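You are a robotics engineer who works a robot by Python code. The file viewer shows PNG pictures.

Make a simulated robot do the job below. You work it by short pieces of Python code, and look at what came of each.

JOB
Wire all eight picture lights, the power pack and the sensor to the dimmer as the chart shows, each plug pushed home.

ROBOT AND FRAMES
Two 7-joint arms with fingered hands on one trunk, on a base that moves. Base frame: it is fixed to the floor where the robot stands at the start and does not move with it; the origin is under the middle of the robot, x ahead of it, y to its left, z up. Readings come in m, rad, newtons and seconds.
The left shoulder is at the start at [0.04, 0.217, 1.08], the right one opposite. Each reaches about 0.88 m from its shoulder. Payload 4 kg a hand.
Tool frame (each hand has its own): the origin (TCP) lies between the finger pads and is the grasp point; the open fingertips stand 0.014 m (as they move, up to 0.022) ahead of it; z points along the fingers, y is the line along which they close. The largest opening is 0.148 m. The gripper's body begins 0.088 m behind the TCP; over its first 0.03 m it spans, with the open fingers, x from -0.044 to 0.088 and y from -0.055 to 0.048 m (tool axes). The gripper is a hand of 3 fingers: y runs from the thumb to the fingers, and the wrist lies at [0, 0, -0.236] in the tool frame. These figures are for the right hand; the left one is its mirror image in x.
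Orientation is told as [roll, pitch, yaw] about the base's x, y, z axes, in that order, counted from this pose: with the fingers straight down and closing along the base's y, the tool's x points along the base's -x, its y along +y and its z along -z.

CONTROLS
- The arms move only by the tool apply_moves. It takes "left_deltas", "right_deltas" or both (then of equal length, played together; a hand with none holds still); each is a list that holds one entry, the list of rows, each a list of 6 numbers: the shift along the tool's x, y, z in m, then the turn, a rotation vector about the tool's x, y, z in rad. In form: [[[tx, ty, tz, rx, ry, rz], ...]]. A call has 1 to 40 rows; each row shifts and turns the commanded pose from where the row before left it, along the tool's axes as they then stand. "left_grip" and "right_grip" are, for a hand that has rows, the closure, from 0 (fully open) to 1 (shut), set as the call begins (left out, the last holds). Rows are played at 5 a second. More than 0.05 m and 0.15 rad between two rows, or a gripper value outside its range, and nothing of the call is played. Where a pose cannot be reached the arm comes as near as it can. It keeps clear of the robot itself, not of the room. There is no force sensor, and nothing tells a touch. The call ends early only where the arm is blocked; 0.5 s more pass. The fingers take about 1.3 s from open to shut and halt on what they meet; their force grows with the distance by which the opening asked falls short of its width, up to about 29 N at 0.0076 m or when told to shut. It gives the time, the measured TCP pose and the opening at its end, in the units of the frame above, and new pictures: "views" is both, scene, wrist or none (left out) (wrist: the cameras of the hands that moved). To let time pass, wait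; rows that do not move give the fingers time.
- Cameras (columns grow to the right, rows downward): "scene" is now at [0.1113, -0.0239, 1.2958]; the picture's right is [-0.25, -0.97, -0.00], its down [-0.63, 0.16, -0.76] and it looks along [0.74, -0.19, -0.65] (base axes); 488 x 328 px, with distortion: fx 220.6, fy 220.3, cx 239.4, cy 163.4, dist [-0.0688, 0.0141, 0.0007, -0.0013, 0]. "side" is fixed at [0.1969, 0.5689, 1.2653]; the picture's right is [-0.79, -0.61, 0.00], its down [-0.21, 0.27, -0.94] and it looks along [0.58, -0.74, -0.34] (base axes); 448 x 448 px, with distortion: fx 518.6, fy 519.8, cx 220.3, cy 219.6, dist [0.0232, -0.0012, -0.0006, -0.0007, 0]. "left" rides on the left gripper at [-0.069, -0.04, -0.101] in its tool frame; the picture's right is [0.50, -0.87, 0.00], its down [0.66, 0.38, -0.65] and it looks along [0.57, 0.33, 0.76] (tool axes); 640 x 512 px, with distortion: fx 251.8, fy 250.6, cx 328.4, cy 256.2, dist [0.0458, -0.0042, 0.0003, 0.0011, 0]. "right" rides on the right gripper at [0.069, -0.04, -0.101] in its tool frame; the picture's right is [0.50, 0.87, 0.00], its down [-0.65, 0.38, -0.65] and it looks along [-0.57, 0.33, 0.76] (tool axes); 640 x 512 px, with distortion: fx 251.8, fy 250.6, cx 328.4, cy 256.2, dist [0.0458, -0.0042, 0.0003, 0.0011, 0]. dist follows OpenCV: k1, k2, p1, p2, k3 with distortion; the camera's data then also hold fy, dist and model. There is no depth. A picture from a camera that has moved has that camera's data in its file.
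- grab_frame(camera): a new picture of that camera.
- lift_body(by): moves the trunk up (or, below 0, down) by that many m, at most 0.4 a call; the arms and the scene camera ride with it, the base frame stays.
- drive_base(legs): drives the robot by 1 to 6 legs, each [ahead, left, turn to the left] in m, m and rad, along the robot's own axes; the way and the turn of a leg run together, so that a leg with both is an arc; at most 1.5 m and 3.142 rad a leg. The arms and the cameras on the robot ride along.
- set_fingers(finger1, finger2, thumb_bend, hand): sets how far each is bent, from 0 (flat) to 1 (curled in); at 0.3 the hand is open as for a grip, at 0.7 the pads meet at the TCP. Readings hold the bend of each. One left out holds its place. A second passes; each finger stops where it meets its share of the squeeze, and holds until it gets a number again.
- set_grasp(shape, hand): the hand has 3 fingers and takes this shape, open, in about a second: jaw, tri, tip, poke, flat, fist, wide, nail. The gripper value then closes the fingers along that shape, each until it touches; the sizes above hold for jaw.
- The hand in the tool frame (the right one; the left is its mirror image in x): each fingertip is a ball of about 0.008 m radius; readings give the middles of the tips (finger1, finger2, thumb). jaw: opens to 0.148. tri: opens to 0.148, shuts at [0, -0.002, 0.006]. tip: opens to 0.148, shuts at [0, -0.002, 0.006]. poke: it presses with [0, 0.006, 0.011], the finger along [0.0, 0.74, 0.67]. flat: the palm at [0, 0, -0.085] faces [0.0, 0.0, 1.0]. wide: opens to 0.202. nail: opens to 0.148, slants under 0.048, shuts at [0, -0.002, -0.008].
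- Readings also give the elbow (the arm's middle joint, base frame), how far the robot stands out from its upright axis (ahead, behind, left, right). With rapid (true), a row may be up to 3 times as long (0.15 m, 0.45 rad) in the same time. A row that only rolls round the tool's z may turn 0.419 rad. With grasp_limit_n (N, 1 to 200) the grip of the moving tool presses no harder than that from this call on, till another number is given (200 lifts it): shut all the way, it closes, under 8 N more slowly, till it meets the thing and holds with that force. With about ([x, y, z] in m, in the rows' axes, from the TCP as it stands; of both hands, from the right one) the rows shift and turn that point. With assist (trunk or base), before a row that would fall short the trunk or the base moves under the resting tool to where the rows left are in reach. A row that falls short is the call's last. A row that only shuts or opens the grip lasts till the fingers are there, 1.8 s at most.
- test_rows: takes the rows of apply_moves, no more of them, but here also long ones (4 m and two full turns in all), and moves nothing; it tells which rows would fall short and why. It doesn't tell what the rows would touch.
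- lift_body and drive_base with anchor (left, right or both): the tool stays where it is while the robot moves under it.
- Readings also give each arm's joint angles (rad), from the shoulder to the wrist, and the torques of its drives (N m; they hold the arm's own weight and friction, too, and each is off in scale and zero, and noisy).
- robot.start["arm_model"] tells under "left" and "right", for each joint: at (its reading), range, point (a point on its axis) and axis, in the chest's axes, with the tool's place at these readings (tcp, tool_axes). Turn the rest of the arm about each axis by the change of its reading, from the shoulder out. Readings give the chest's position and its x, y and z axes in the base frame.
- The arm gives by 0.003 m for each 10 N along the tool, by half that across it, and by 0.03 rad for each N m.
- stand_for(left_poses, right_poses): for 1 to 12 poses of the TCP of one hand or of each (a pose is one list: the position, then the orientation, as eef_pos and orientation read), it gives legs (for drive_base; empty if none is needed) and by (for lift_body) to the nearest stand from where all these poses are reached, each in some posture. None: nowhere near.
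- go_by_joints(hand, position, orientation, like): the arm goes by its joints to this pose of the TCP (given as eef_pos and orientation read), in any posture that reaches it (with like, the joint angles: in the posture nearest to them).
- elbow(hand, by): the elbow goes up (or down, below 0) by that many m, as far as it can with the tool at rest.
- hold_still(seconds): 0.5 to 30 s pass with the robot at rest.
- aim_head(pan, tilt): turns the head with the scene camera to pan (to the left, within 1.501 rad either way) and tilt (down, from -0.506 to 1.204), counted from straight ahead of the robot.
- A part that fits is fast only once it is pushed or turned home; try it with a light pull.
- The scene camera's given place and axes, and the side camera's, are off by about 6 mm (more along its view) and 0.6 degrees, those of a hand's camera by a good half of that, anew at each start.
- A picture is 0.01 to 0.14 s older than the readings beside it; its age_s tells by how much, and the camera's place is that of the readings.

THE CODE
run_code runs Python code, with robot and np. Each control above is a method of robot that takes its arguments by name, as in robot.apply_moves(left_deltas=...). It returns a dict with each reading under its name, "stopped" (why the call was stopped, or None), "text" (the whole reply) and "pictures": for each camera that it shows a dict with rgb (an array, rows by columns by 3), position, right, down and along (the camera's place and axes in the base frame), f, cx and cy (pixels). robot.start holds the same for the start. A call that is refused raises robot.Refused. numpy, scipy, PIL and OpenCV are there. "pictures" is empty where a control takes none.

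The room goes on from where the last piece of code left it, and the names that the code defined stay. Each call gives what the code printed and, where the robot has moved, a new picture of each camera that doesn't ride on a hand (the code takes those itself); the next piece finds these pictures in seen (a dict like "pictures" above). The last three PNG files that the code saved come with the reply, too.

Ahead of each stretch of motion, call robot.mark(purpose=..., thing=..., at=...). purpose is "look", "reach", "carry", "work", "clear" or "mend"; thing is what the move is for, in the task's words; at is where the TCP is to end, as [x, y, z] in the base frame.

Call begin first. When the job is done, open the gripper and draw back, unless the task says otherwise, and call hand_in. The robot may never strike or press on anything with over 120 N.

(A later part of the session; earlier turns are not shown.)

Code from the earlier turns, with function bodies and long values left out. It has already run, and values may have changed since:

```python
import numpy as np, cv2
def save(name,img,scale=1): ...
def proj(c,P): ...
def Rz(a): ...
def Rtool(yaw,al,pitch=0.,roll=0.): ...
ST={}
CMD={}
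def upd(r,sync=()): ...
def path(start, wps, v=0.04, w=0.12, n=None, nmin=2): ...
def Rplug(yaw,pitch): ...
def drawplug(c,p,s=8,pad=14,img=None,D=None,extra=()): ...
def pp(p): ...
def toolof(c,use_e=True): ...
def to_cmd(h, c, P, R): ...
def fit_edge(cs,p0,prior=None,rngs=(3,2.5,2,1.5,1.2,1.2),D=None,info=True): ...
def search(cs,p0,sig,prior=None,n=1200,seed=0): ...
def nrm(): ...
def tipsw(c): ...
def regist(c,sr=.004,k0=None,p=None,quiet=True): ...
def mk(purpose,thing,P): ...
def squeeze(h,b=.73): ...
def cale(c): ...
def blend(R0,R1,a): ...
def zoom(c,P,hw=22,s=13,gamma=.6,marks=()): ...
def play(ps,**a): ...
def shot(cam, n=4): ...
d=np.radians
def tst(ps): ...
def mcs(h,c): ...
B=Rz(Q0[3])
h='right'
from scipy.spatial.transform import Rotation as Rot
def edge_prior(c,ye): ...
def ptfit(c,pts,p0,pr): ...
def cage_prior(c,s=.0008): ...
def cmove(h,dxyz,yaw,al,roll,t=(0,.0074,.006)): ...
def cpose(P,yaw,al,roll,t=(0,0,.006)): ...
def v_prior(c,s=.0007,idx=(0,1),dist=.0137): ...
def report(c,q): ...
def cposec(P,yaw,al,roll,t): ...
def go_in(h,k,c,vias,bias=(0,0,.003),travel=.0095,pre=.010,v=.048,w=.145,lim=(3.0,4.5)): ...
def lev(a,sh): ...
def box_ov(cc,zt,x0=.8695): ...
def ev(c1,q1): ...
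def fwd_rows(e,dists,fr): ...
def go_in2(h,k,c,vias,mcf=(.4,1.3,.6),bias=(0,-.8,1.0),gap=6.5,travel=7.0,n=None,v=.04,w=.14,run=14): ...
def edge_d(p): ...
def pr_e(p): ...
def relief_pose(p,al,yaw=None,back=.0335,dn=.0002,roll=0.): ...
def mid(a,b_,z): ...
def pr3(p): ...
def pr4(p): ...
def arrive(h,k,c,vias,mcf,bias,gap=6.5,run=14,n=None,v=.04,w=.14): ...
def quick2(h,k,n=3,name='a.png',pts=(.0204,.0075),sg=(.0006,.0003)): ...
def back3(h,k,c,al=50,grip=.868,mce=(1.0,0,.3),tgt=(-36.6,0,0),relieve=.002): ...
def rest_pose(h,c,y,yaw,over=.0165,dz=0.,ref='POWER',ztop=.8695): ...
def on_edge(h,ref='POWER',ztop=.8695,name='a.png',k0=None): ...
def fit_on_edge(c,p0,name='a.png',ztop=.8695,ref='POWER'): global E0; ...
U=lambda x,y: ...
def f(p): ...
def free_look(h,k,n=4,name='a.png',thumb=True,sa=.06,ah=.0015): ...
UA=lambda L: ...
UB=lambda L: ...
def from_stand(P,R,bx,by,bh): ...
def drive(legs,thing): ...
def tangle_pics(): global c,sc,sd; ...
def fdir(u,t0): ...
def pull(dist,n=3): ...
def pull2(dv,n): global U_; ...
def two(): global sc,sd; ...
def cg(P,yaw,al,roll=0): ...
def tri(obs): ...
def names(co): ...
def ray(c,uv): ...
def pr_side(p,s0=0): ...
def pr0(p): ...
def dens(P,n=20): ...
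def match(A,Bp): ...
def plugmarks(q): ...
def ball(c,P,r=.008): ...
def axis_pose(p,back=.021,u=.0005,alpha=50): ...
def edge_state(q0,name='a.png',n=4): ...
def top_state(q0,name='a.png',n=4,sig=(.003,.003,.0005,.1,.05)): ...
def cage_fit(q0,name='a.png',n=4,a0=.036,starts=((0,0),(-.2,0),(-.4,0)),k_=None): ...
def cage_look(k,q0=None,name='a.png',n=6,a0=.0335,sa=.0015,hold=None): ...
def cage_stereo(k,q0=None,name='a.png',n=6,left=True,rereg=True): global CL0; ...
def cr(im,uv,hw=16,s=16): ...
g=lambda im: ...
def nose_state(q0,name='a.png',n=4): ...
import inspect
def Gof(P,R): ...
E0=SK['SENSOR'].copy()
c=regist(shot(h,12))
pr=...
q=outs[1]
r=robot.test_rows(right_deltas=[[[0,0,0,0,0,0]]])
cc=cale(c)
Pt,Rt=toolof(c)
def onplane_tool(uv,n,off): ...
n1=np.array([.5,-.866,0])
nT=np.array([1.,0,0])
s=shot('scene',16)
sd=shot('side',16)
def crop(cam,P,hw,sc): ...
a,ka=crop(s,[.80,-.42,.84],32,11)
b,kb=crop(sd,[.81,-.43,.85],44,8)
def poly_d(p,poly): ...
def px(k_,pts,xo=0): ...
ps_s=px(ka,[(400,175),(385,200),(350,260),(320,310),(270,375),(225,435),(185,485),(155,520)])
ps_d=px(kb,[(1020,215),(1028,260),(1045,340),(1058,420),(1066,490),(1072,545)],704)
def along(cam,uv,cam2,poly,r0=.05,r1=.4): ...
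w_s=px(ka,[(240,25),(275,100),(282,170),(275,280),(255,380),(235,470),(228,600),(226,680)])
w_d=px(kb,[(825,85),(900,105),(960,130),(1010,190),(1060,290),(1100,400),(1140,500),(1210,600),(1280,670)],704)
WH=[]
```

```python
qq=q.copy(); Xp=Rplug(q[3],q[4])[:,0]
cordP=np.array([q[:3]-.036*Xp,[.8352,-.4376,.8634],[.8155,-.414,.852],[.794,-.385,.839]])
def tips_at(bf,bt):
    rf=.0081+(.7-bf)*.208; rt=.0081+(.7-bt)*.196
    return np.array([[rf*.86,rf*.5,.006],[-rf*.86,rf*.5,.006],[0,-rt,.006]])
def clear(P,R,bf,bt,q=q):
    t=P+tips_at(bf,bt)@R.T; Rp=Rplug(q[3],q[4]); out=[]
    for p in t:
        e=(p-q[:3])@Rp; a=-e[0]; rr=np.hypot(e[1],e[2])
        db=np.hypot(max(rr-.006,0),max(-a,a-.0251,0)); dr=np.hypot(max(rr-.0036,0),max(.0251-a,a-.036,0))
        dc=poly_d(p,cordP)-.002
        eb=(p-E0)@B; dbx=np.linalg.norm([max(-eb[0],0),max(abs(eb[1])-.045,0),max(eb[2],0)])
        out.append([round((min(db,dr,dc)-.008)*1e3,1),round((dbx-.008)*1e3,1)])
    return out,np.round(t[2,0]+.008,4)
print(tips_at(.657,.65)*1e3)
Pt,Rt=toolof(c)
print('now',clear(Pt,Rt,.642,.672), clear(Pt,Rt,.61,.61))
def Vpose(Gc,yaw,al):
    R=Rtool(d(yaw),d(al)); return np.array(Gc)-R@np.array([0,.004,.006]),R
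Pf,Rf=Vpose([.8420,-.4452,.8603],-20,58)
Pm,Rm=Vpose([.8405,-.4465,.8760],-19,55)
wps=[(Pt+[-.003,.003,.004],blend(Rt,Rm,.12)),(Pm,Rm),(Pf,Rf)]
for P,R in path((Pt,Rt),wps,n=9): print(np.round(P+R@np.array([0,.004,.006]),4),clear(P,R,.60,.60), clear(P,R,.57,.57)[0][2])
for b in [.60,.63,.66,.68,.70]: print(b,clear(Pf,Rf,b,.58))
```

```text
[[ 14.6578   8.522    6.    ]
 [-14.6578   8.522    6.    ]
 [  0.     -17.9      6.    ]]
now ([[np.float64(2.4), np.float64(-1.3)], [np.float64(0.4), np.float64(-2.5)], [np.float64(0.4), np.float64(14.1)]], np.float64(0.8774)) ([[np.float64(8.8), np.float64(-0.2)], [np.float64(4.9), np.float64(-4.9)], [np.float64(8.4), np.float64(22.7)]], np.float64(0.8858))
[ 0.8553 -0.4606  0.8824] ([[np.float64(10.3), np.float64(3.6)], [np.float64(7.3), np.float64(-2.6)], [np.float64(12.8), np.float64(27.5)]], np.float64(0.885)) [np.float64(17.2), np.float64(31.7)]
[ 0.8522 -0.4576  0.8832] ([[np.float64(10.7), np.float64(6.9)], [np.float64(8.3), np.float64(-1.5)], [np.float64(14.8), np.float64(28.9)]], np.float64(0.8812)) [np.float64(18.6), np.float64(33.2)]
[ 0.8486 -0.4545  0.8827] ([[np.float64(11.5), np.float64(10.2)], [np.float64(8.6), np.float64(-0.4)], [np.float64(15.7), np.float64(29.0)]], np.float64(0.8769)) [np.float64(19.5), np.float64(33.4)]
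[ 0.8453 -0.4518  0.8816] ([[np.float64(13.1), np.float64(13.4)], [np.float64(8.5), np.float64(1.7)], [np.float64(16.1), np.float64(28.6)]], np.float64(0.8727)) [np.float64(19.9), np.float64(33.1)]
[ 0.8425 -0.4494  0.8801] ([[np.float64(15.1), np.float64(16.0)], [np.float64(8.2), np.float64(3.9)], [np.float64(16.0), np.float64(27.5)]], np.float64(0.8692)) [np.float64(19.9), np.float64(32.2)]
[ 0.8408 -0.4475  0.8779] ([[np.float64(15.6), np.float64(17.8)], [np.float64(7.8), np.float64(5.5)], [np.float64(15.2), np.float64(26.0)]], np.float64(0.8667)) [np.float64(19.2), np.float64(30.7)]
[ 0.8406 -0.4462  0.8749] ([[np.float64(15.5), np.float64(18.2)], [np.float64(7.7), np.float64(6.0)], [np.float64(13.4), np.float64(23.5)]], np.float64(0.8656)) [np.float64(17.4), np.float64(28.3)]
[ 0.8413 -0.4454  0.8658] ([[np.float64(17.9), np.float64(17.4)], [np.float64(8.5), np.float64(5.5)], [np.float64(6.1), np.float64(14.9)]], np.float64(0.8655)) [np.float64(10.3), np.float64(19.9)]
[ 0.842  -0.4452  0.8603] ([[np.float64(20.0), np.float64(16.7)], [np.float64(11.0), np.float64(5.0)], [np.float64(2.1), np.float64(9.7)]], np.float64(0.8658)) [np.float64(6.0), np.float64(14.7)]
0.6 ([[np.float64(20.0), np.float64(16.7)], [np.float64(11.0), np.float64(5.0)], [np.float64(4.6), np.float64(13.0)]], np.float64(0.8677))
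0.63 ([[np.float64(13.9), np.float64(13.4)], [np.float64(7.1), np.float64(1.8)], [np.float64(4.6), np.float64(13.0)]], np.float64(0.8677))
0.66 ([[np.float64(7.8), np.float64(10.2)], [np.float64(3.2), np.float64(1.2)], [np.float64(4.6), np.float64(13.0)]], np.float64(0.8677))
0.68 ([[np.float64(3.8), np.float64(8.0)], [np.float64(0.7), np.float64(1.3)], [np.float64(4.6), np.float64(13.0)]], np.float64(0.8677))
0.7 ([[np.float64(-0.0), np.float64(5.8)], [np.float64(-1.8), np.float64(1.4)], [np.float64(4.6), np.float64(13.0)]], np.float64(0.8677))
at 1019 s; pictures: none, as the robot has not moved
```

```python
Pm,Rm=Vpose([.8405,-.4465,.8770],-19,55)
wpt=[(Pt+[-.002,.002,.0055],blend(Rt,Rm,.1)),(Pm,Rm)]
for P,R in path((Pt,Rt),wpt,n=4): print(np.round(P+R@np.array([0,.004,.006]),4),np.array(clear(P,R,.632,.632)[0]).tolist())
wps=[]
for P,R in wpt:
    Pc_,Rc_=to_cmd(h,c,P,R); wps.append((Pc_+np.array([.5,1.0,1.5])*1e-3,Rc_))
ps=path(CMD[h],wps,n=4)
tst({h:ps})
mk('reach','teal light plug',ps[-1][0])
play({h:ps},right_grip=.83)
c=regist(shot(h,6)); cs=[cale(c)]
x=search(cs,qq,(.002,.002,.002,.08,.08),pr,n=1200); x=fit_edge(cs,x,pr,rngs=(1.5,1.2,1.2))
print(pp(x), np.round((tipsw(c)-x[:3])@Rplug(x[3],x[4])*1000,1).tolist(), 'over',round((x[:3]-E0)@nrm()*1e3,1),'m-c',np.round(mcs(h,c)*1e3,1)); print(np.round(tipsw(c),4))
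save('a.png',np.hstack([drawplug(cs[0],x,pad=18),cv2.resize(c['rgb'],(700,560))]))
```

```text
[ 0.8541 -0.4594  0.8848] [[4.6, 5.0], [5.0, 2.1], [11.4, 25.7]]
[ 0.8483 -0.4537  0.8842] [[5.9, 9.1], [7.4, 2.3], [13.6, 26.2]]
[ 0.843  -0.4487  0.8807] [[8.9, 12.8], [6.7, 2.6], [13.0, 23.5]]
[ 0.8405 -0.4465  0.877 ] [[9.6, 14.8], [5.2, 3.5], [10.9, 20.3]]
4 rows: every row is in reach
right fingertips at the last pose, as now bent (base frame): [[0.832, -0.463, 0.876], [0.842, -0.43, 0.876], [0.849, -0.449, 0.893]]
  right t=1020.6 m-c [ 2.7 -4.  -0.3] q [ 1.24  0.76 -1.44  1.51  0.76 -1.31 -1.4 ]
   right teal dropped [] e [ 0.6 -0.8 -0.3  0.7  0.3  0.5]
   edges [158] sd mm [0.6  0.11 0.46] deg [1.  1.1]
front [ 0.8731 -0.4781  0.8802] yaw -45.4 pitch 11.5 [[-42.1, -20.6, 0.1], [-57.2, 12.2, 2.8], [-29.1, 3.9, 23.4]] over 20.3 m-c [ 1.9 -1.4 -0.2]
[[ 0.8294 -0.4632  0.8719]
 [ 0.842  -0.4292  0.8715]
 [ 0.8525 -0.4517  0.8973]]
at 1021 s; pictures: scene, side, a.png
```

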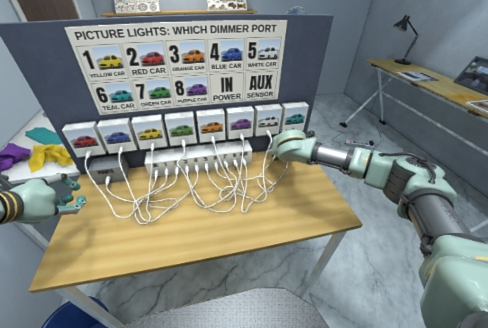

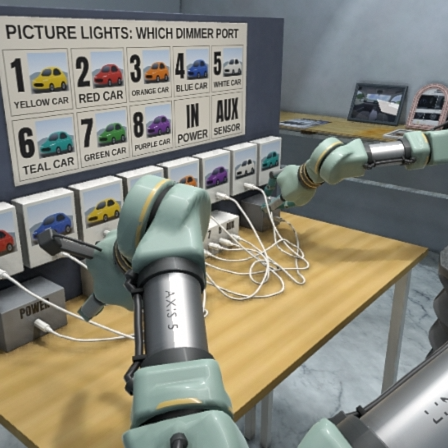

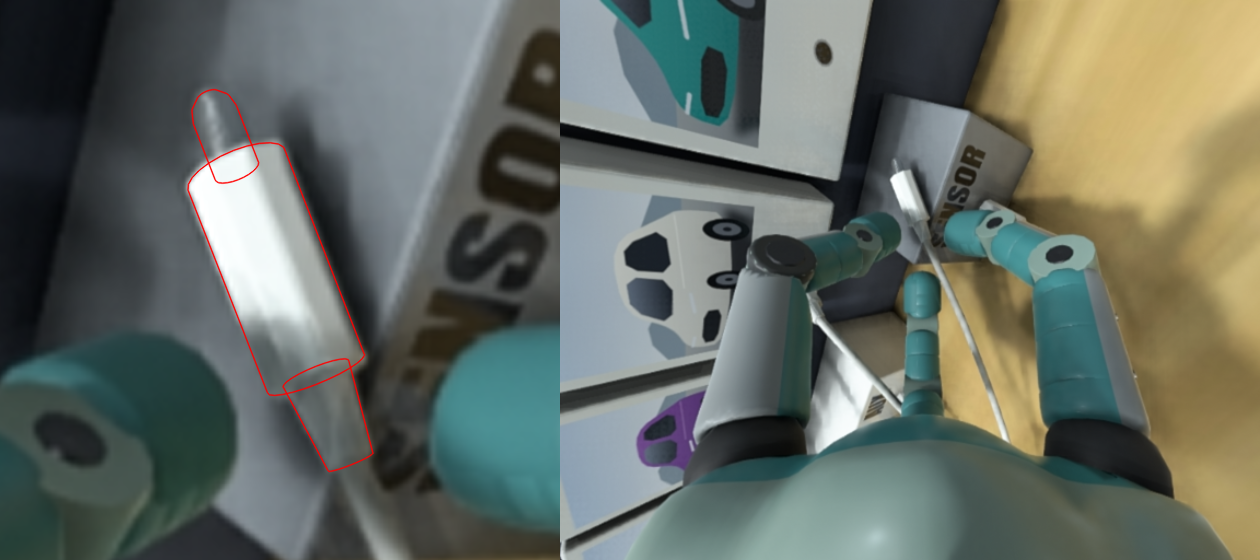

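```python
qq=q=x.copy(); Xp=Rplug(q[3],q[4])[:,0]
cordP=np.array([q[:3]-.036*Xp,[.8352,-.4378,.8665],[.8155,-.414,.854],[.794,-.385,.839]])
Pf,Rf=Vpose([.8425,-.4455,.8618],-21,58)
for b in [.59,.63,.66,.68,.70]: print(b,np.array(clear(Pf,Rf,b,.59,q)[0]).tolist())
Pc_,Rc_=to_cmd(h,c,Pf,Rf); Pc_=Pc_+np.array([0,0,-1.3])*1e-3
ps=path(CMD[h],[(Pc_,Rc_)],n=3)
mk('reach','teal light plug',ps[-1][0])
play({h:ps},right_grip=.73)
c=regist(shot(h,6)); cs=[cale(c)]
x=search(cs,qq,(.001,.001,.001,.04,.04),pr,n=600); x=fit_edge(cs,x,pr,rngs=(1.5,1.2,1.2))
Pt,Rt=toolof(c)
print(pp(x), np.round((tipsw(c)-x[:3])@Rplug(x[3],x[4])*1000,1).tolist(), 'over',round((x[:3]-E0)@nrm()*1e3,1),'m-c',np.round(mcs(h,c)*1e3,1)); print(np.round(Pt+Rt@np.array([0,.004,.006]),4))
print('closed tips rel plug',np.round((Pt+tips_at(.7,.59)@Rt.T-x[:3])@Rplug(x[3],x[4])*1e3,1).tolist())
for b in [.63,.66,.68,.70]: print(b,np.array(clear(Pt,Rt,b,.59,x)[0]).tolist())
save('a.png',np.hstack([drawplug(cs[0],x,pad=18),cv2.resize(c['rgb'],(700,560))]))
```

```text
0.59 [[21.9, 17.7], [13.4, 5.5], [3.8, 12.8]]
0.63 [[14.1, 13.2], [8.3, 0.9], [3.8, 12.8]]
0.66 [[8.1, 9.9], [4.5, 0.4], [3.8, 12.8]]
0.68 [[4.2, 7.7], [2.0, 0.6], [3.8, 12.8]]
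0.7 [[0.5, 5.4], [-0.5, 0.8], [3.8, 12.8]]
  right t=1021.8 m-c [ 1.2 -1.5  1.5] q [ 1.18  0.73 -1.44  1.49  0.64 -1.32 -1.31]
   right  dropped [] e [0. 0. 0. 0. 0. 0.]
   edges [159] sd mm [0.57 0.08 0.34] deg [0.8 0.7]
front [ 0.8729 -0.4778  0.8805] yaw -46.2 pitch 11.6 [[-45.2, -22.8, -20.2], [-65.1, 20.6, -15.2], [-28.3, 9.0, 14.0]] over 20.1 m-c [ 1.1 -0.6  0.1]
[ 0.842  -0.4436  0.8611]
closed tips rel plug [[-46.1, -4.9, -10.4], [-52.0, 7.7, -9.2], [-27.5, 9.1, 15.0]]
0.63 [[13.5, 13.7], [9.0, 2.3], [3.8, 12.2]]
0.66 [[7.5, 10.4], [5.2, 1.0], [3.8, 12.2]]
0.68 [[3.7, 8.2], [2.7, 1.2], [3.8, 12.2]]
0.7 [[0.1, 5.9], [0.2, 1.3], [3.8, 12.2]]
at 1022 s; pictures: scene, side, a.png
```

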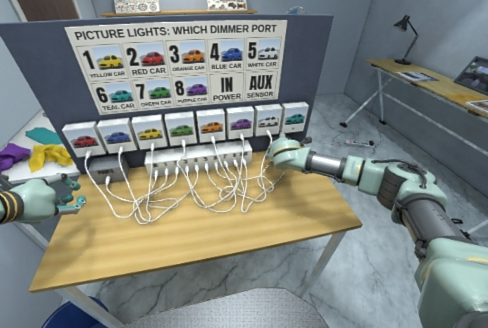

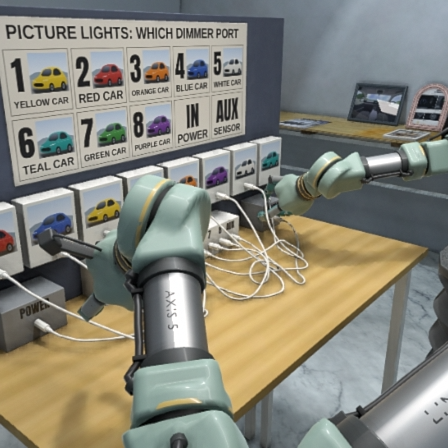

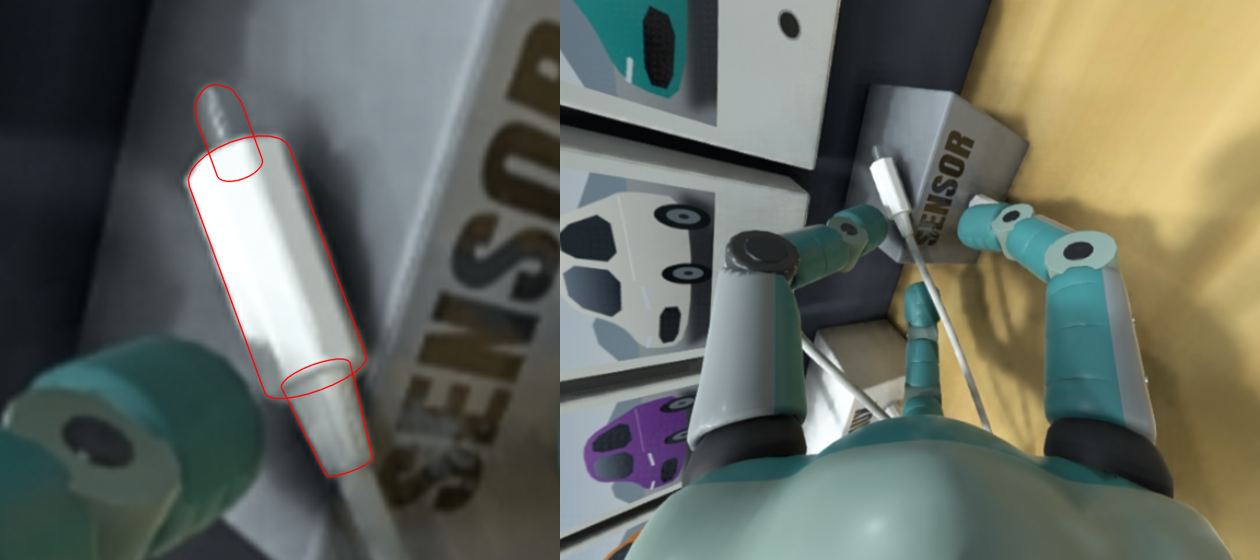

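```python
qq=x.copy()
squeeze(h,.725)
c=regist(shot(h,6)); cs=[cale(c)]
x=search(cs,qq,(.001,.001,.001,.04,.04),pr,n=600); x=fit_edge(cs,x,pr,rngs=(1.5,1.2,1.2))
print(pp(x), np.round((tipsw(c)-x[:3])@Rplug(x[3],x[4])*1000,1).tolist(), 'over',round((x[:3]-E0)@nrm()*1e3,1),'m-c',np.round(mcs(h,c)*1e3,1)); print(np.round((tipsw(c)-E0)@B*1e3,1))
save('a.png',np.hstack([drawplug(cs[0],x,pad=18),cv2.resize(c['rgb'][150:390,220:460],(560,560),interpolation=cv2.INTER_CUBIC)]))
```

```text
tips [[8.5, 0.8, 5.7], [-2.4, 1.3, 4.2], [-0.2, -28.4, 6.1]]
   right  dropped [] e [0. 0. 0. 0. 0. 0.]
   edges [166] sd mm [0.47 0.08 0.31] deg [0.7 0.6]
front [ 0.8738 -0.479   0.8753] yaw -45.4 pitch 1.3 [[-43.0, -4.6, -10.7], [-48.9, 4.6, -10.2], [-31.7, 9.9, 13.6]] over 21.1 m-c [ 1.3 -0.3 -0.3]
[[-12.9  22.5  -5.9]
 [-10.7  33.3  -5.6]
 [  4.9  25.5  18.6]]
at 1023 s; pictures: scene, side, a.png
```

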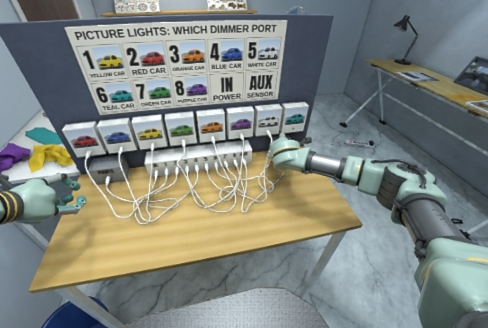

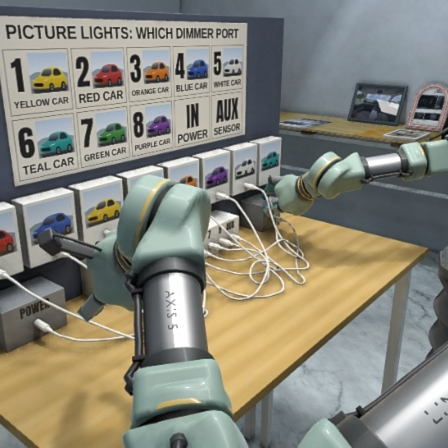

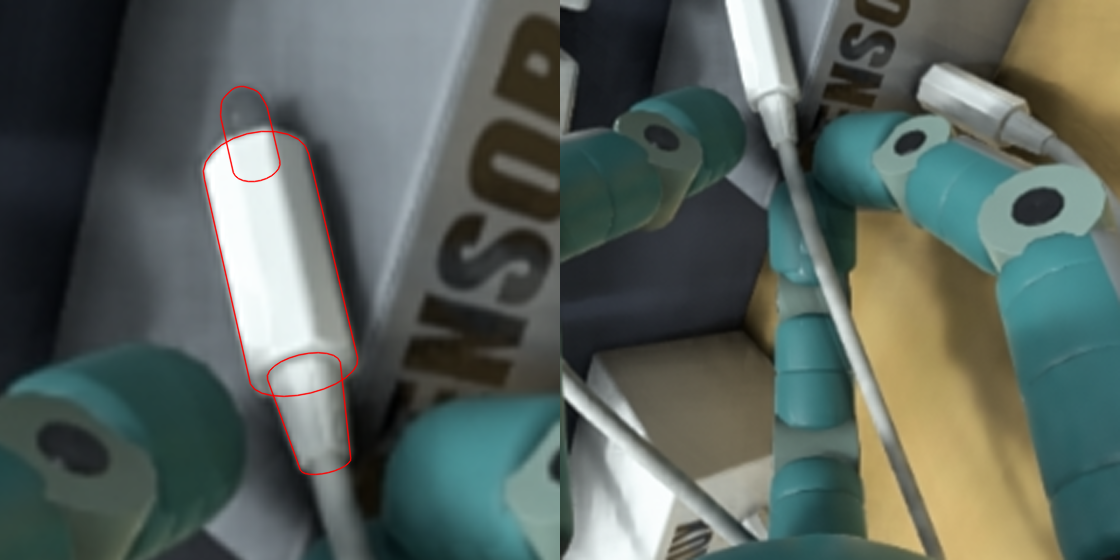

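```python
qq=x.copy()
Pc,Rc=CMD[h]; Hd=Rz(x[3])[:,0]
ps=[(Pc+Hd*f*1e-3+np.array([0,0,u*1e-3]),Rc) for f,u in [(1,6),(3.5,12.5),(8,17),(12.5,18.5)]]
mk('reach','teal light plug',ps[-1][0])
play({h:ps})
print(np.round(1000*np.array(ST['right_fingertips']),1).tolist())
c=regist(shot(h,6)); cs=[cale(c)]
Tm=tipsw(c)[:2].mean(0)
def prv(x):
    Rp=Rplug(x[3],x[4]); e=(Tm-x[:3])@Rp
    return np.array([e[1]/.0015,(e[2]+.0095)/.0012])
outs=[]
for pt in [-.25,-.45]:
    Rp=Rplug(qq[3],pt); p0=np.r_[Tm+Rp@np.array([.035,0,.0095]),qq[3],pt]
    x=search(cs,p0,(.003,.003,.002,.1,.08),prv,n=1200); x=fit_edge(cs,x,prv,rngs=(1.5,1.2,1.2)); outs.append(x)
    print(pp(x), np.round((tipsw(c)-x[:3])@Rplug(x[3],x[4])*1000,1).tolist(), 'over',round((x[:3]-E0)@nrm()*1e3,1))
print(np.round((tipsw(c)-E0)@B*1e3,1).tolist())
save('a.png',np.hstack([drawplug(cs[0],x,pad=18) for x in outs]+[cv2.resize(c['rgb'][130:390,200:460],(560,560),interpolation=cv2.INTER_CUBIC)]),.85)
```

```text
right t=1024.6 m-c [ 1.  -2.7  0.1] q [ 1.22  0.73 -1.43  1.46  0.68 -1.3  -1.37]
[[9.2, 3.0, 5.1], [-1.4, -1.6, 1.8], [-0.2, -28.4, 6.1]]
   right teal dropped [] e [-0.3 -0.6 -0.5  0.6 -0.3 -0. ]
   edges [115] sd mm [0.67 0.12 0.57] deg [0.8 0.6]
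front [ 0.8782 -0.4897  0.8743] yaw -44.1 pitch -20.7 [[-40.1, -0.6, -9.5], [-46.4, 9.0, -5.8], [-37.8, 15.0, 19.2]] over 25.7
   edges [116] sd mm [0.68 0.12 0.58] deg [0.8 0.6]
front [ 0.8782 -0.4897  0.8743] yaw -44.1 pitch -20.7 [[-40.1, -0.6, -9.5], [-46.4, 9.0, -5.9], [-37.8, 15.0, 19.2]] over 25.7
[[-4.8, 12.8, 10.2], [-1.6, 22.9, 15.8], [14.9, 15.9, 36.2]]
at 1025 s; pictures: scene, side, a.png
```

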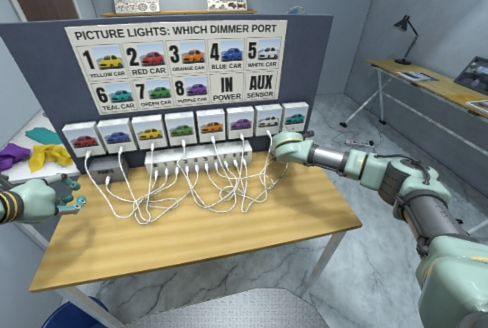

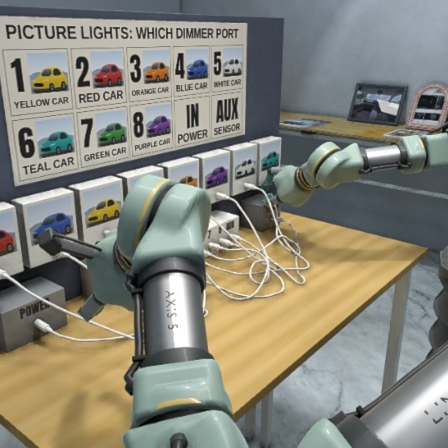

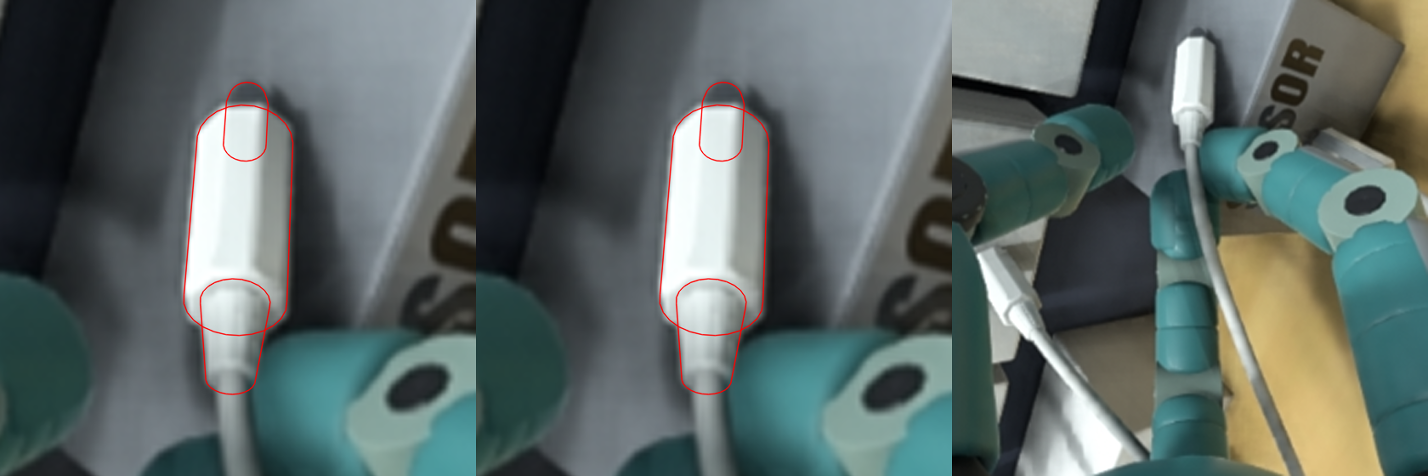

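```python
qq=x.copy()
def cradle(q0,name='a.png',n=6,sig=(.002,.002,.002,.08,.08),nose=True):
    c=regist(shot(h,n)); cs=[cale(c)]
    def prn(x):
        X=Rplug(x[3],x[4])[:,0]
        low=min(x[2]+.0068*X[2]-.0027, x[2]-.0057*np.cos(x[4]))
        return np.array([(low-E0[2])/(.0007 if nose else .02)])
    x=search(cs,q0,sig,prn,n=1200); x=fit_edge(cs,x,prn,rngs=(1.5,1.2,1.2))
    Pt,Rt=toolof(c); X=Rplug(x[3],x[4])[:,0]
    print(pp(x), np.round((tipsw(c)-x[:3])@Rplug(x[3],x[4])*1000,1).tolist(), 'over',round((x[:3]-E0)@nrm()*1e3,1))
    print('tips rel E0',np.round((tipsw(c)-E0)@B*1e3,1).tolist(),'tool',np.round(c['tips']*1e3,1).tolist())
    print('relief end in tool',np.round(Rt.T@(x[:3]-.036*X-Pt)*1e3,1),'axis',np.round(Rt.T@X,2),'m-c',np.round(mcs(h,c)*1e3,1))
    save(name,np.hstack([drawplug(cs[0],x,pad=18),cv2.resize(zoom(cs[0],tipsw(c).mean(0),hw=70,s=4,gamma=.7,marks=[ball(cs[0],t,.008) for t in tipsw(c)]),(560,560))]))
    return c,x
mk('mend','teal light plug',CMD[h][0])
squeeze(h,.698)
c,x=cradle(qq)
```

```text
tips [[9.4, 4.9, 5.8], [-7.6, 3.6, 5.7], [-0.2, -28.4, 6.1]]
   right teal dropped [] e [-0.3 -0.6 -0.5  0.6 -0.3 -0. ]
   edges [95] sd mm [0.58 0.29 0.49] deg [1.4 1.2]
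front [ 0.876  -0.4904  0.8741] yaw -45.8 pitch -19.2 [[-39.1, 0.0, -9.8], [-45.7, 15.7, -10.9], [-36.8, 16.3, 20.7]] over 23.6
tips rel E0 [[-5.1, 12.8, 8.2], [1.1, 28.7, 9.4], [15.0, 16.0, 36.3]] tool [[9.4, 4.9, 5.8], [-7.6, 3.6, 5.7], [-0.2, -28.4, 6.1]]
relief end in tool [12.  -5.   6.1] axis [ 0.4  -0.18  0.9 ] m-c [ 2.2 -0.5 -1.7]
at 1025 s; pictures: scene, side, a.png
```

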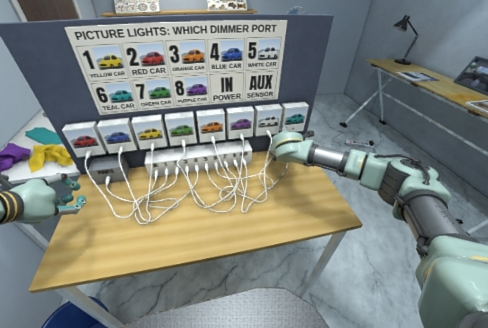

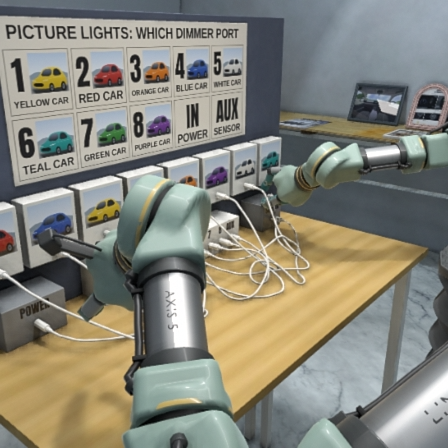

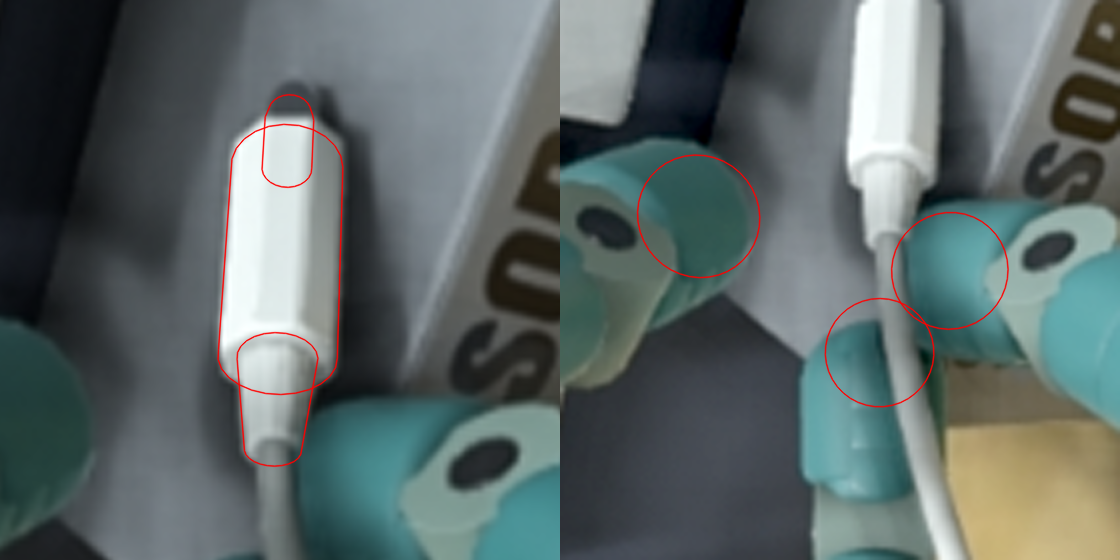

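```python
qq=x.copy()
squeeze(h,.702)
c,x=cradle(qq)
```

```text
tips [[6.3, 5.5, 7.8], [-7.6, 3.6, 5.7], [-0.2, -28.4, 6.1]]
   right teal dropped [] e [-0.3 -0.6 -0.5  0.6 -0.3 -0. ]
   edges [93] sd mm [0.61 0.12 0.52] deg [0.8 0.6]
front [ 0.8766 -0.4876  0.8742] yaw -39.6 pitch -23.7 [[-35.8, 5.2, -13.8], [-41.7, 18.1, -13.4], [-35.3, 16.8, 18.8]] over 24.1
tips rel E0 [[-2.8, 15.4, 6.5], [1.1, 28.8, 9.2], [15.0, 16.1, 36.2]] tool [[6.3, 5.5, 7.8], [-7.6, 3.6, 5.7], [-0.2, -28.4, 6.1]]
relief end in tool [13. -7.  4.] axis [ 0.29 -0.12  0.95] m-c [ 2.1 -0.4 -1.8]
at 1026 s; pictures: scene, side, a.png
```

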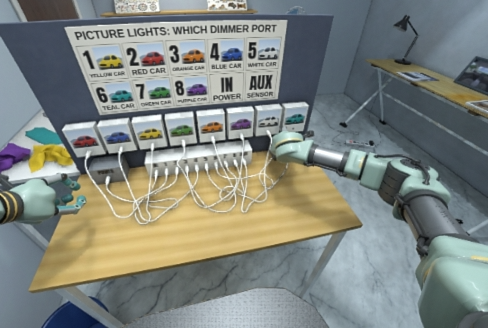

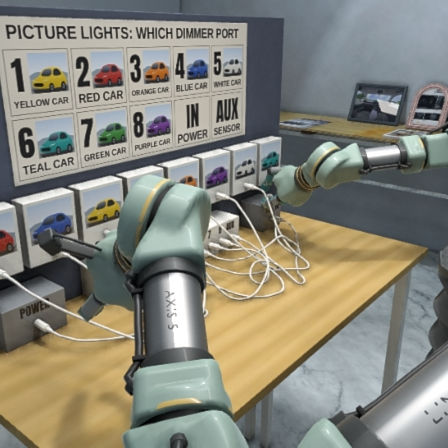

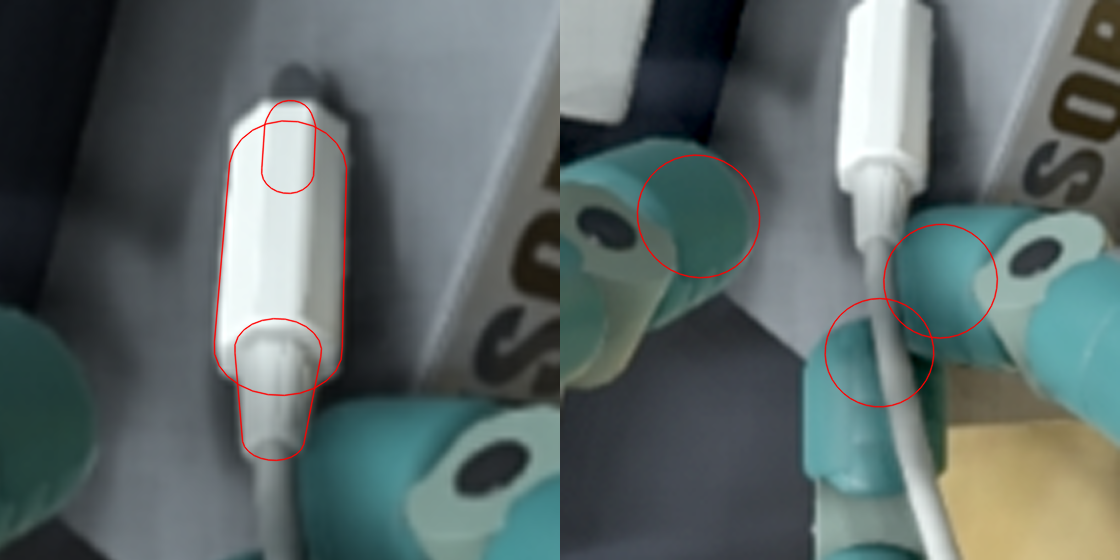

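```python
c=regist(shot(h,12)); cs=[cale(c)]
def prn(x):
    X=Rplug(x[3],x[4])[:,0]
    low=min(x[2]+.0068*X[2]-.0027, x[2]-.0057*np.cos(x[4]))
    return np.array([(low-E0[2])/.0007])
outs=[]
for p0 in [np.r_[.8782,-.4897,.8743,d(-44),d(-20)],np.r_[.880,-.490,.8745,d(-44),d(-14)],np.r_[.879,-.4915,.8745,d(-48),d(-17)]]:
    x=search(cs,p0,(.0012,.0012,.0005,.04,.04),prn,n=900); x=fit_edge(cs,x,prn,rngs=(2,1.5,1.2,1.2)); outs.append(x)
    Pt,Rt=toolof(c); X=Rplug(x[3],x[4])[:,0]
    print(pp(x), np.round((tipsw(c)-x[:3])@Rplug(x[3],x[4])*1000,1).tolist(),'relief end in tool',np.round(Rt.T@(x[:3]-.036*X-Pt)*1e3,1),np.round(Rt.T@X,2))
save('a.png',np.hstack([drawplug(cs[0],x,pad=14) for x in outs]),.85)
save('b.png',cv2.resize((255*(c['rgb'][170:350,250:430]/255.)**.7).astype(np.uint8),(900,900),interpolation=cv2.INTER_CUBIC))
```

```text
right teal dropped [] e [-0.3 -0.6 -0.5  0.6 -0.3 -0. ]
   edges [89] sd mm [0.62 0.13 0.53] deg [0.8 0.6]
front [ 0.8766 -0.4876  0.8743] yaw -39.6 pitch -23.6 [[-35.8, 5.2, -13.7], [-41.7, 18.1, -13.4], [-35.3, 16.8, 18.8]] relief end in tool [13.  -7.   3.9] [ 0.29 -0.12  0.95]
   edges [118] sd mm [0.57 0.13 0.49] deg [1.1 0.9]
front [ 0.8771 -0.4899  0.8746] yaw -47.1 pitch -18.4 [[-39.1, 1.4, -11.5], [-46.4, 13.5, -11.1], [-37.1, 14.7, 20.4]] relief end in tool [10.5 -5.7  7. ] [ 0.42 -0.18  0.89]
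   edges [118] sd mm [0.57 0.13 0.48] deg [1.1 0.9]
front [ 0.877  -0.4899  0.8746] yaw -47.1 pitch -18.5 [[-39.0, 1.5, -11.5], [-46.4, 13.6, -11.2], [-37.1, 14.7, 20.3]] relief end in tool [10.6 -5.7  6.9] [ 0.42 -0.18  0.89]
at 1026 s; pictures: a.png, b.png
```

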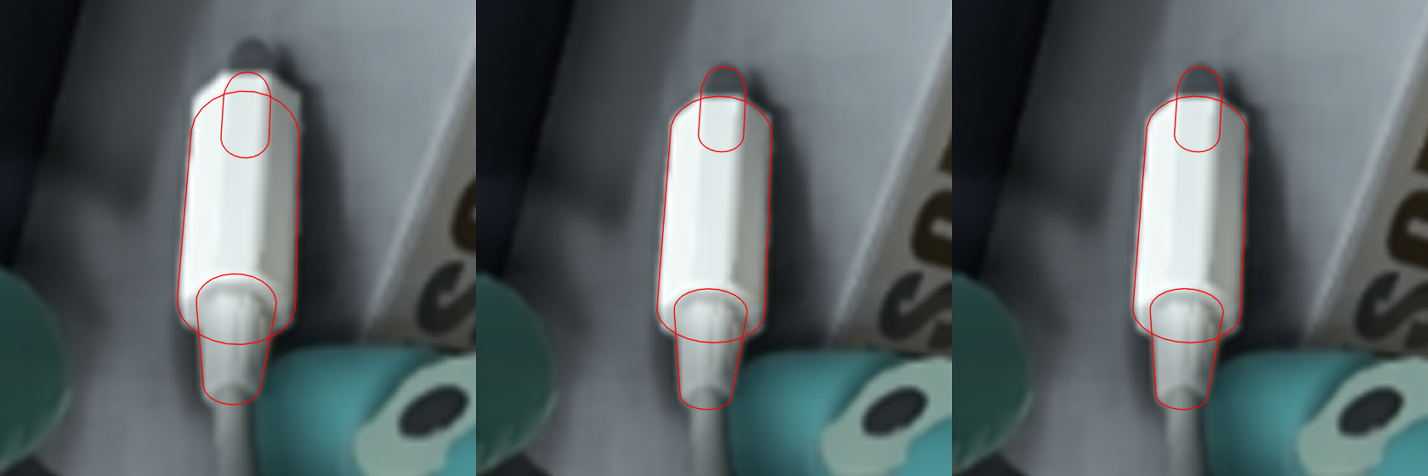

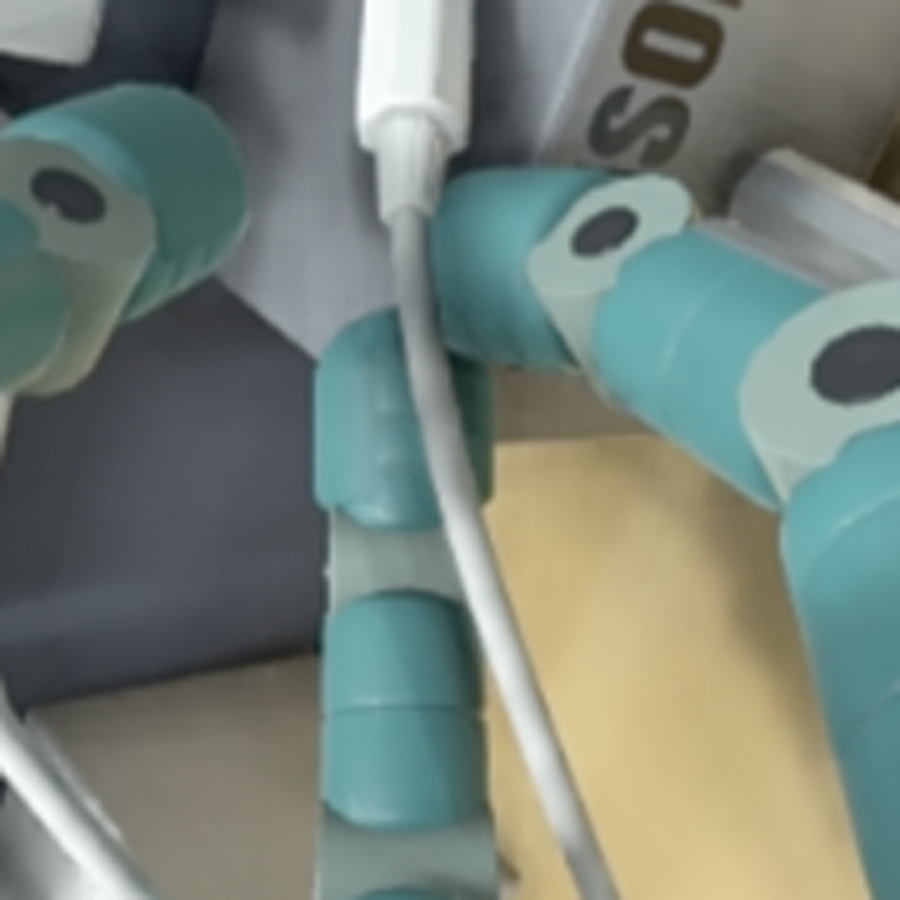

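```python
qq=outs[1].copy()
def f1pose(e,yaw,al=58,tip=(.007,.004,.006)):
    R=Rtool(d(yaw),d(al)); return E0+B@(np.array(e)*1e-3)-R@np.array(tip),R
mc0=mcs(h,c)
ps=[]
for e,yw,mcx in [((-6.5,12,8.5),-18.5,(2.5,0,-1.5)),((-10.5,9.2,5),-14.5,(2.5,.5,0)),((-12,8,-2),-12,(2.5,.5,1)),((-12,8,-8.5),-12,(2.2,.3,1.2))]:
    P,R=to_cmd(h,c,*f1pose(e,yw)); ps.append((P+mc0-np.array(mcx)*1e-3,R))
tst({h:ps})
mk('mend','teal light plug',ps[-1][0])
play({h:ps})
c=regist(shot(h,8)); cs=[cale(c)]
def prr(x):
    X=Rplug(x[3],x[4])[:,0]
    a=min(((x[:3]-E0)@nrm())/(X@nrm()),.0251)
    return np.array([(x[2]-a*X[2]-E0[2]-.0057*np.cos(x[4]))/.0005])
def rest_fit(c,starts,sig=(.003,.003,.002,.1,.08),pri=None):
    cs=[cale(c)]; outs=[]; pri=pri or prr
    for p0 in starts:
        x=search(cs,p0,sig,pri,n=1200); x=fit_edge(cs,x,pri,rngs=(2,1.5,1.2,1.2)); outs.append(x)
        Pt,Rt=toolof(c); X=Rplug(x[3],x[4])[:,0]
        print(pp(x), np.round((tipsw(c)-x[:3])@Rplug(x[3],x[4])*1000,1).tolist(),'relief end in tool',np.round(Rt.T@(x[:3]-.036*X-Pt)*1e3,1),np.round(Rt.T@X,2),'rim',np.round((x[:3]-.0251*X-E0)@B*1e3,1))
    print('tips',np.round((tipsw(c)-E0)@B*1e3,1).tolist(),np.round(c['tips']*1e3,1).tolist(),'m-c',np.round(mcs(h,c)*1e3,1))
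    save('a.png',np.hstack([drawplug(cs[0],x,pad=18) for x in outs]+[cv2.resize((255*(c['rgb'][140:380,220:460]/255.)**.8).astype(np.uint8),(560,560),interpolation=cv2.INTER_CUBIC)]),.85)
    return outs
outs=rest_fit(c,[np.r_[.876,-.490,.876,d(-36),d(3)],np.r_[.874,-.493,.880,d(-46),d(12)]])
```

```text
4 rows: every row is in reach
right fingertips at the last pose, as now bent (base frame): [[0.841, -0.467, 0.858], [0.844, -0.452, 0.86], [0.858, -0.464, 0.887]]
  right t=1027.6 m-c [ 2.5 -2.2 -0. ] q [ 1.19  0.82 -1.46  1.49  0.59 -1.05 -1.49]
   right teal dropped [] e [-0.1  0.4  0.2 -0.3  0.  -0.1]
   edges [177] sd mm [0.45 0.08 0.33] deg [0.9 0.9]
front [ 0.8619 -0.497   0.8794] yaw -51.1 pitch 12.0 [[-40.6, 1.7, -14.5], [-48.7, 11.6, -10.3], [-25.8, 16.9, 12.8]] relief end in tool [ 8.5 -7.4 -0.1] [ 0.61 -0.58  0.54] rim [-6.2 -3.5  4.6]
   edges [179] sd mm [0.45 0.08 0.33] deg [0.9 0.9]
front [ 0.8619 -0.497   0.8794] yaw -51.1 pitch 12.0 [[-40.6, 1.7, -14.5], [-48.7, 11.6, -10.3], [-25.8, 17.0, 12.7]] relief end in tool [ 8.5 -7.4 -0.1] [ 0.61 -0.58  0.54] rim [-6.3 -3.5  4.7]
tips [[-12.8, 6.9, -12.8], [-11.0, 19.9, -10.3], [4.5, 10.0, 17.0]] [[6.3, 5.5, 7.8], [-6.9, 3.8, 6.0], [-0.2, -28.4, 6.1]] m-c [ 0.7 -2.5 -0.2]
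at 1028 s; pictures: scene, side, a.png
```

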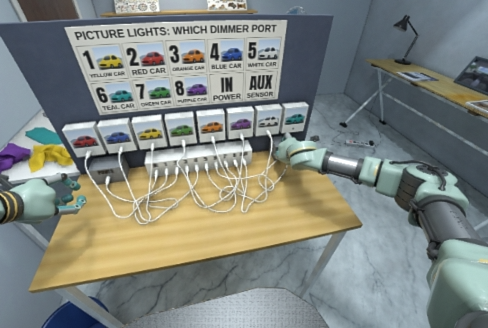

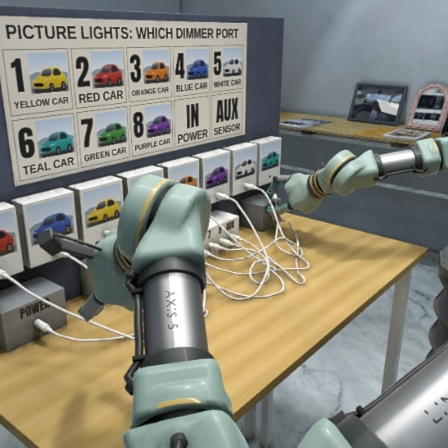

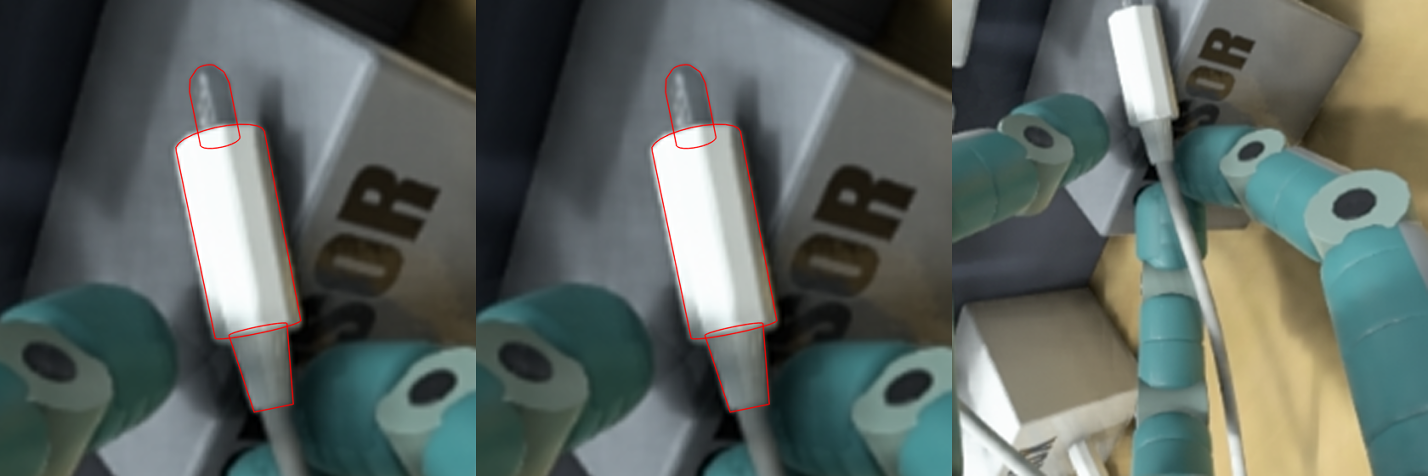

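```python
qq=outs[1].copy(); Xp=Rplug(qq[3],qq[4])[:,0]
Pt,Rt=toolof(c); mc0=mcs(h,c); tl=c['tips'].copy(); Vt=tl[:2].mean(0)
def vpose(e,yaw,al=58):
    R=Rtool(d(yaw),d(al)); return E0+B@(np.array(e)*1e-3)-R@Vt,R
print('V now',np.round((Pt+Rt@Vt-E0)@B*1e3,1))
seq=[((-12.6,11,-11.5),-18,(1,-2,-.2)),((-13.4,7.5,-11.3),-27,(1.3,-1,-.3)),((-13.8,5.6,-10),-36,(1.5,-.5,-.8)),((-13.8,5.6,-8.3),-37,(1.5,-.5,-1.5))]
ps=[]
for e,yw,mcx in seq:
    P,R=vpose(e,yw); t=P+tl@R.T
    print(np.round((t-qq[:3])@Rplug(qq[3],qq[4])*1e3,1).tolist(), np.round((t[:2]-E0)@B*1e3,1).tolist())
    P,R=to_cmd(h,c,P,R); ps.append((P+mc0-np.array(mcx)*1e-3,R))
print(np.round(np.array([np.linalg.norm(Rot.from_matrix(a[1].T@b[1]).as_rotvec()) for a,b in zip([CMD[h]]+ps[:-1],ps)]),3))
ps=path(CMD[h],ps,n=5)
tst({h:ps})
```

```text
V now [-11.9  13.4 -11.5]
[[-39.8, -0.8, -14.6], [-46.8, 9.9, -10.7], [-23.5, 13.7, 12.2]] [[-14.2, 4.6, -12.7], [-11.0, 17.4, -10.3]]
[[-38.5, -4.2, -14.7], [-43.8, 7.6, -11.1], [-20.2, 8.5, 11.7]] [[-16.0, 1.4, -12.5], [-10.8, 13.6, -10.1]]
[[-38.0, -6.1, -13.5], [-41.4, 6.4, -10.3], [-17.9, 4.4, 12.6]] [[-17.3, -0.0, -11.2], [-10.3, 11.2, -8.8]]
[[-37.7, -6.2, -11.8], [-41.0, 6.5, -8.6], [-17.4, 4.2, 14.2]] [[-17.4, 0.0, -9.5], [-10.2, 11.2, -7.1]]
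[0.102 0.157 0.157 0.017]
5 rows: every row is in reach
right fingertips at the last pose, as now bent (base frame): [[0.835, -0.476, 0.862], [0.843, -0.464, 0.864], [0.853, -0.48, 0.891]]
at 1028 s; pictures: scene, side
```

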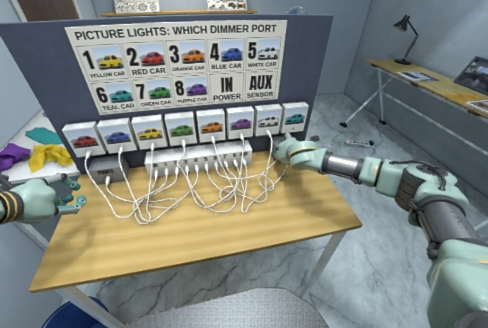

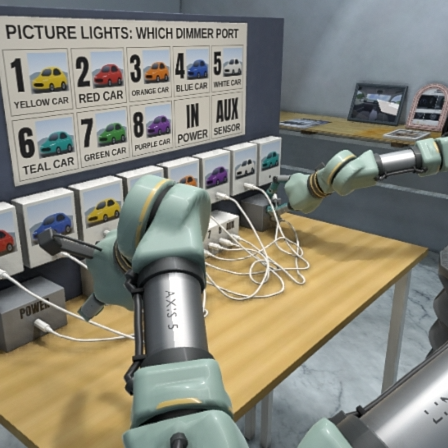

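```python
mk('reach','teal light plug',ps[-1][0])
r=upd(robot.set_fingers(thumb_bend=.55,hand=h)); print(np.round(1000*np.array(ST['right_fingertips']),1).tolist())
seq=[((-12.4,10.5,-11.5),-18,(1,-2,-.2)),((-12.9,6.8,-11.3),-27,(1.3,-1,-.3)),((-13.1,4.8,-10.3),-36,(1.5,-.8,-.8)),((-13.1,4.8,-9),-37,(1.5,-.8,-1.3))]
ps=[]
for e,yw,mcx in seq:
    P,R=to_cmd(h,c,*vpose(e,yw)); ps.append((P+mc0-np.array(mcx)*1e-3,R))
ps=path(CMD[h],ps,n=5)
play({h:ps})
c=regist(shot(h,8))
outs=rest_fit(c,[qq,qq+np.r_[.002,-.002,-.002,0,-.12]],sig=(.002,.002,.002,.06,.06))
```

```text
[[6.3, 5.5, 7.8], [-6.9, 3.8, 6.0], [0.3, -36.1, 6.9]]
  right t=1030.2 m-c [ 0.7 -1.   0.3] q [ 1.18  0.63 -1.39  1.38  0.73 -1.61 -1.1 ]
   right teal dropped [] e [-0.3  0.2 -0.1 -0.1 -0.2 -0.2]
   edges [132] sd mm [0.52 0.14 0.36] deg [1.1 1.2]
front [ 0.8538 -0.4969  0.8766] yaw -51.1 pitch 4.3 [[-28.6, 0.4, -15.3], [-32.2, 13.1, -12.7], [-6.7, 11.4, 18.8]] relief end in tool [ 4.6 -2.5 -7.1] [ 0.24 -0.58  0.78] rim [-14.7  -3.2   5.2]
   edges [130] sd mm [0.52 0.14 0.36] deg [1.1 1.2]
front [ 0.8538 -0.4969  0.8766] yaw -51.1 pitch 4.2 [[-28.5, 0.4, -15.4], [-32.2, 13.1, -12.7], [-6.7, 11.4, 18.8]] relief end in tool [ 4.6 -2.6 -7.2] [ 0.24 -0.58  0.78] rim [-14.7  -3.2   5.3]
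tips [[-15.9, -1.1, -10.4], [-8.7, 10.0, -7.9], [5.0, -8.7, 25.4]] [[6.3, 5.5, 7.8], [-6.9, 3.8, 6.0], [0.3, -36.1, 6.9]] m-c [ 2.1 -1.  -1.8]
at 1030 s; pictures: scene, side, a.png
```

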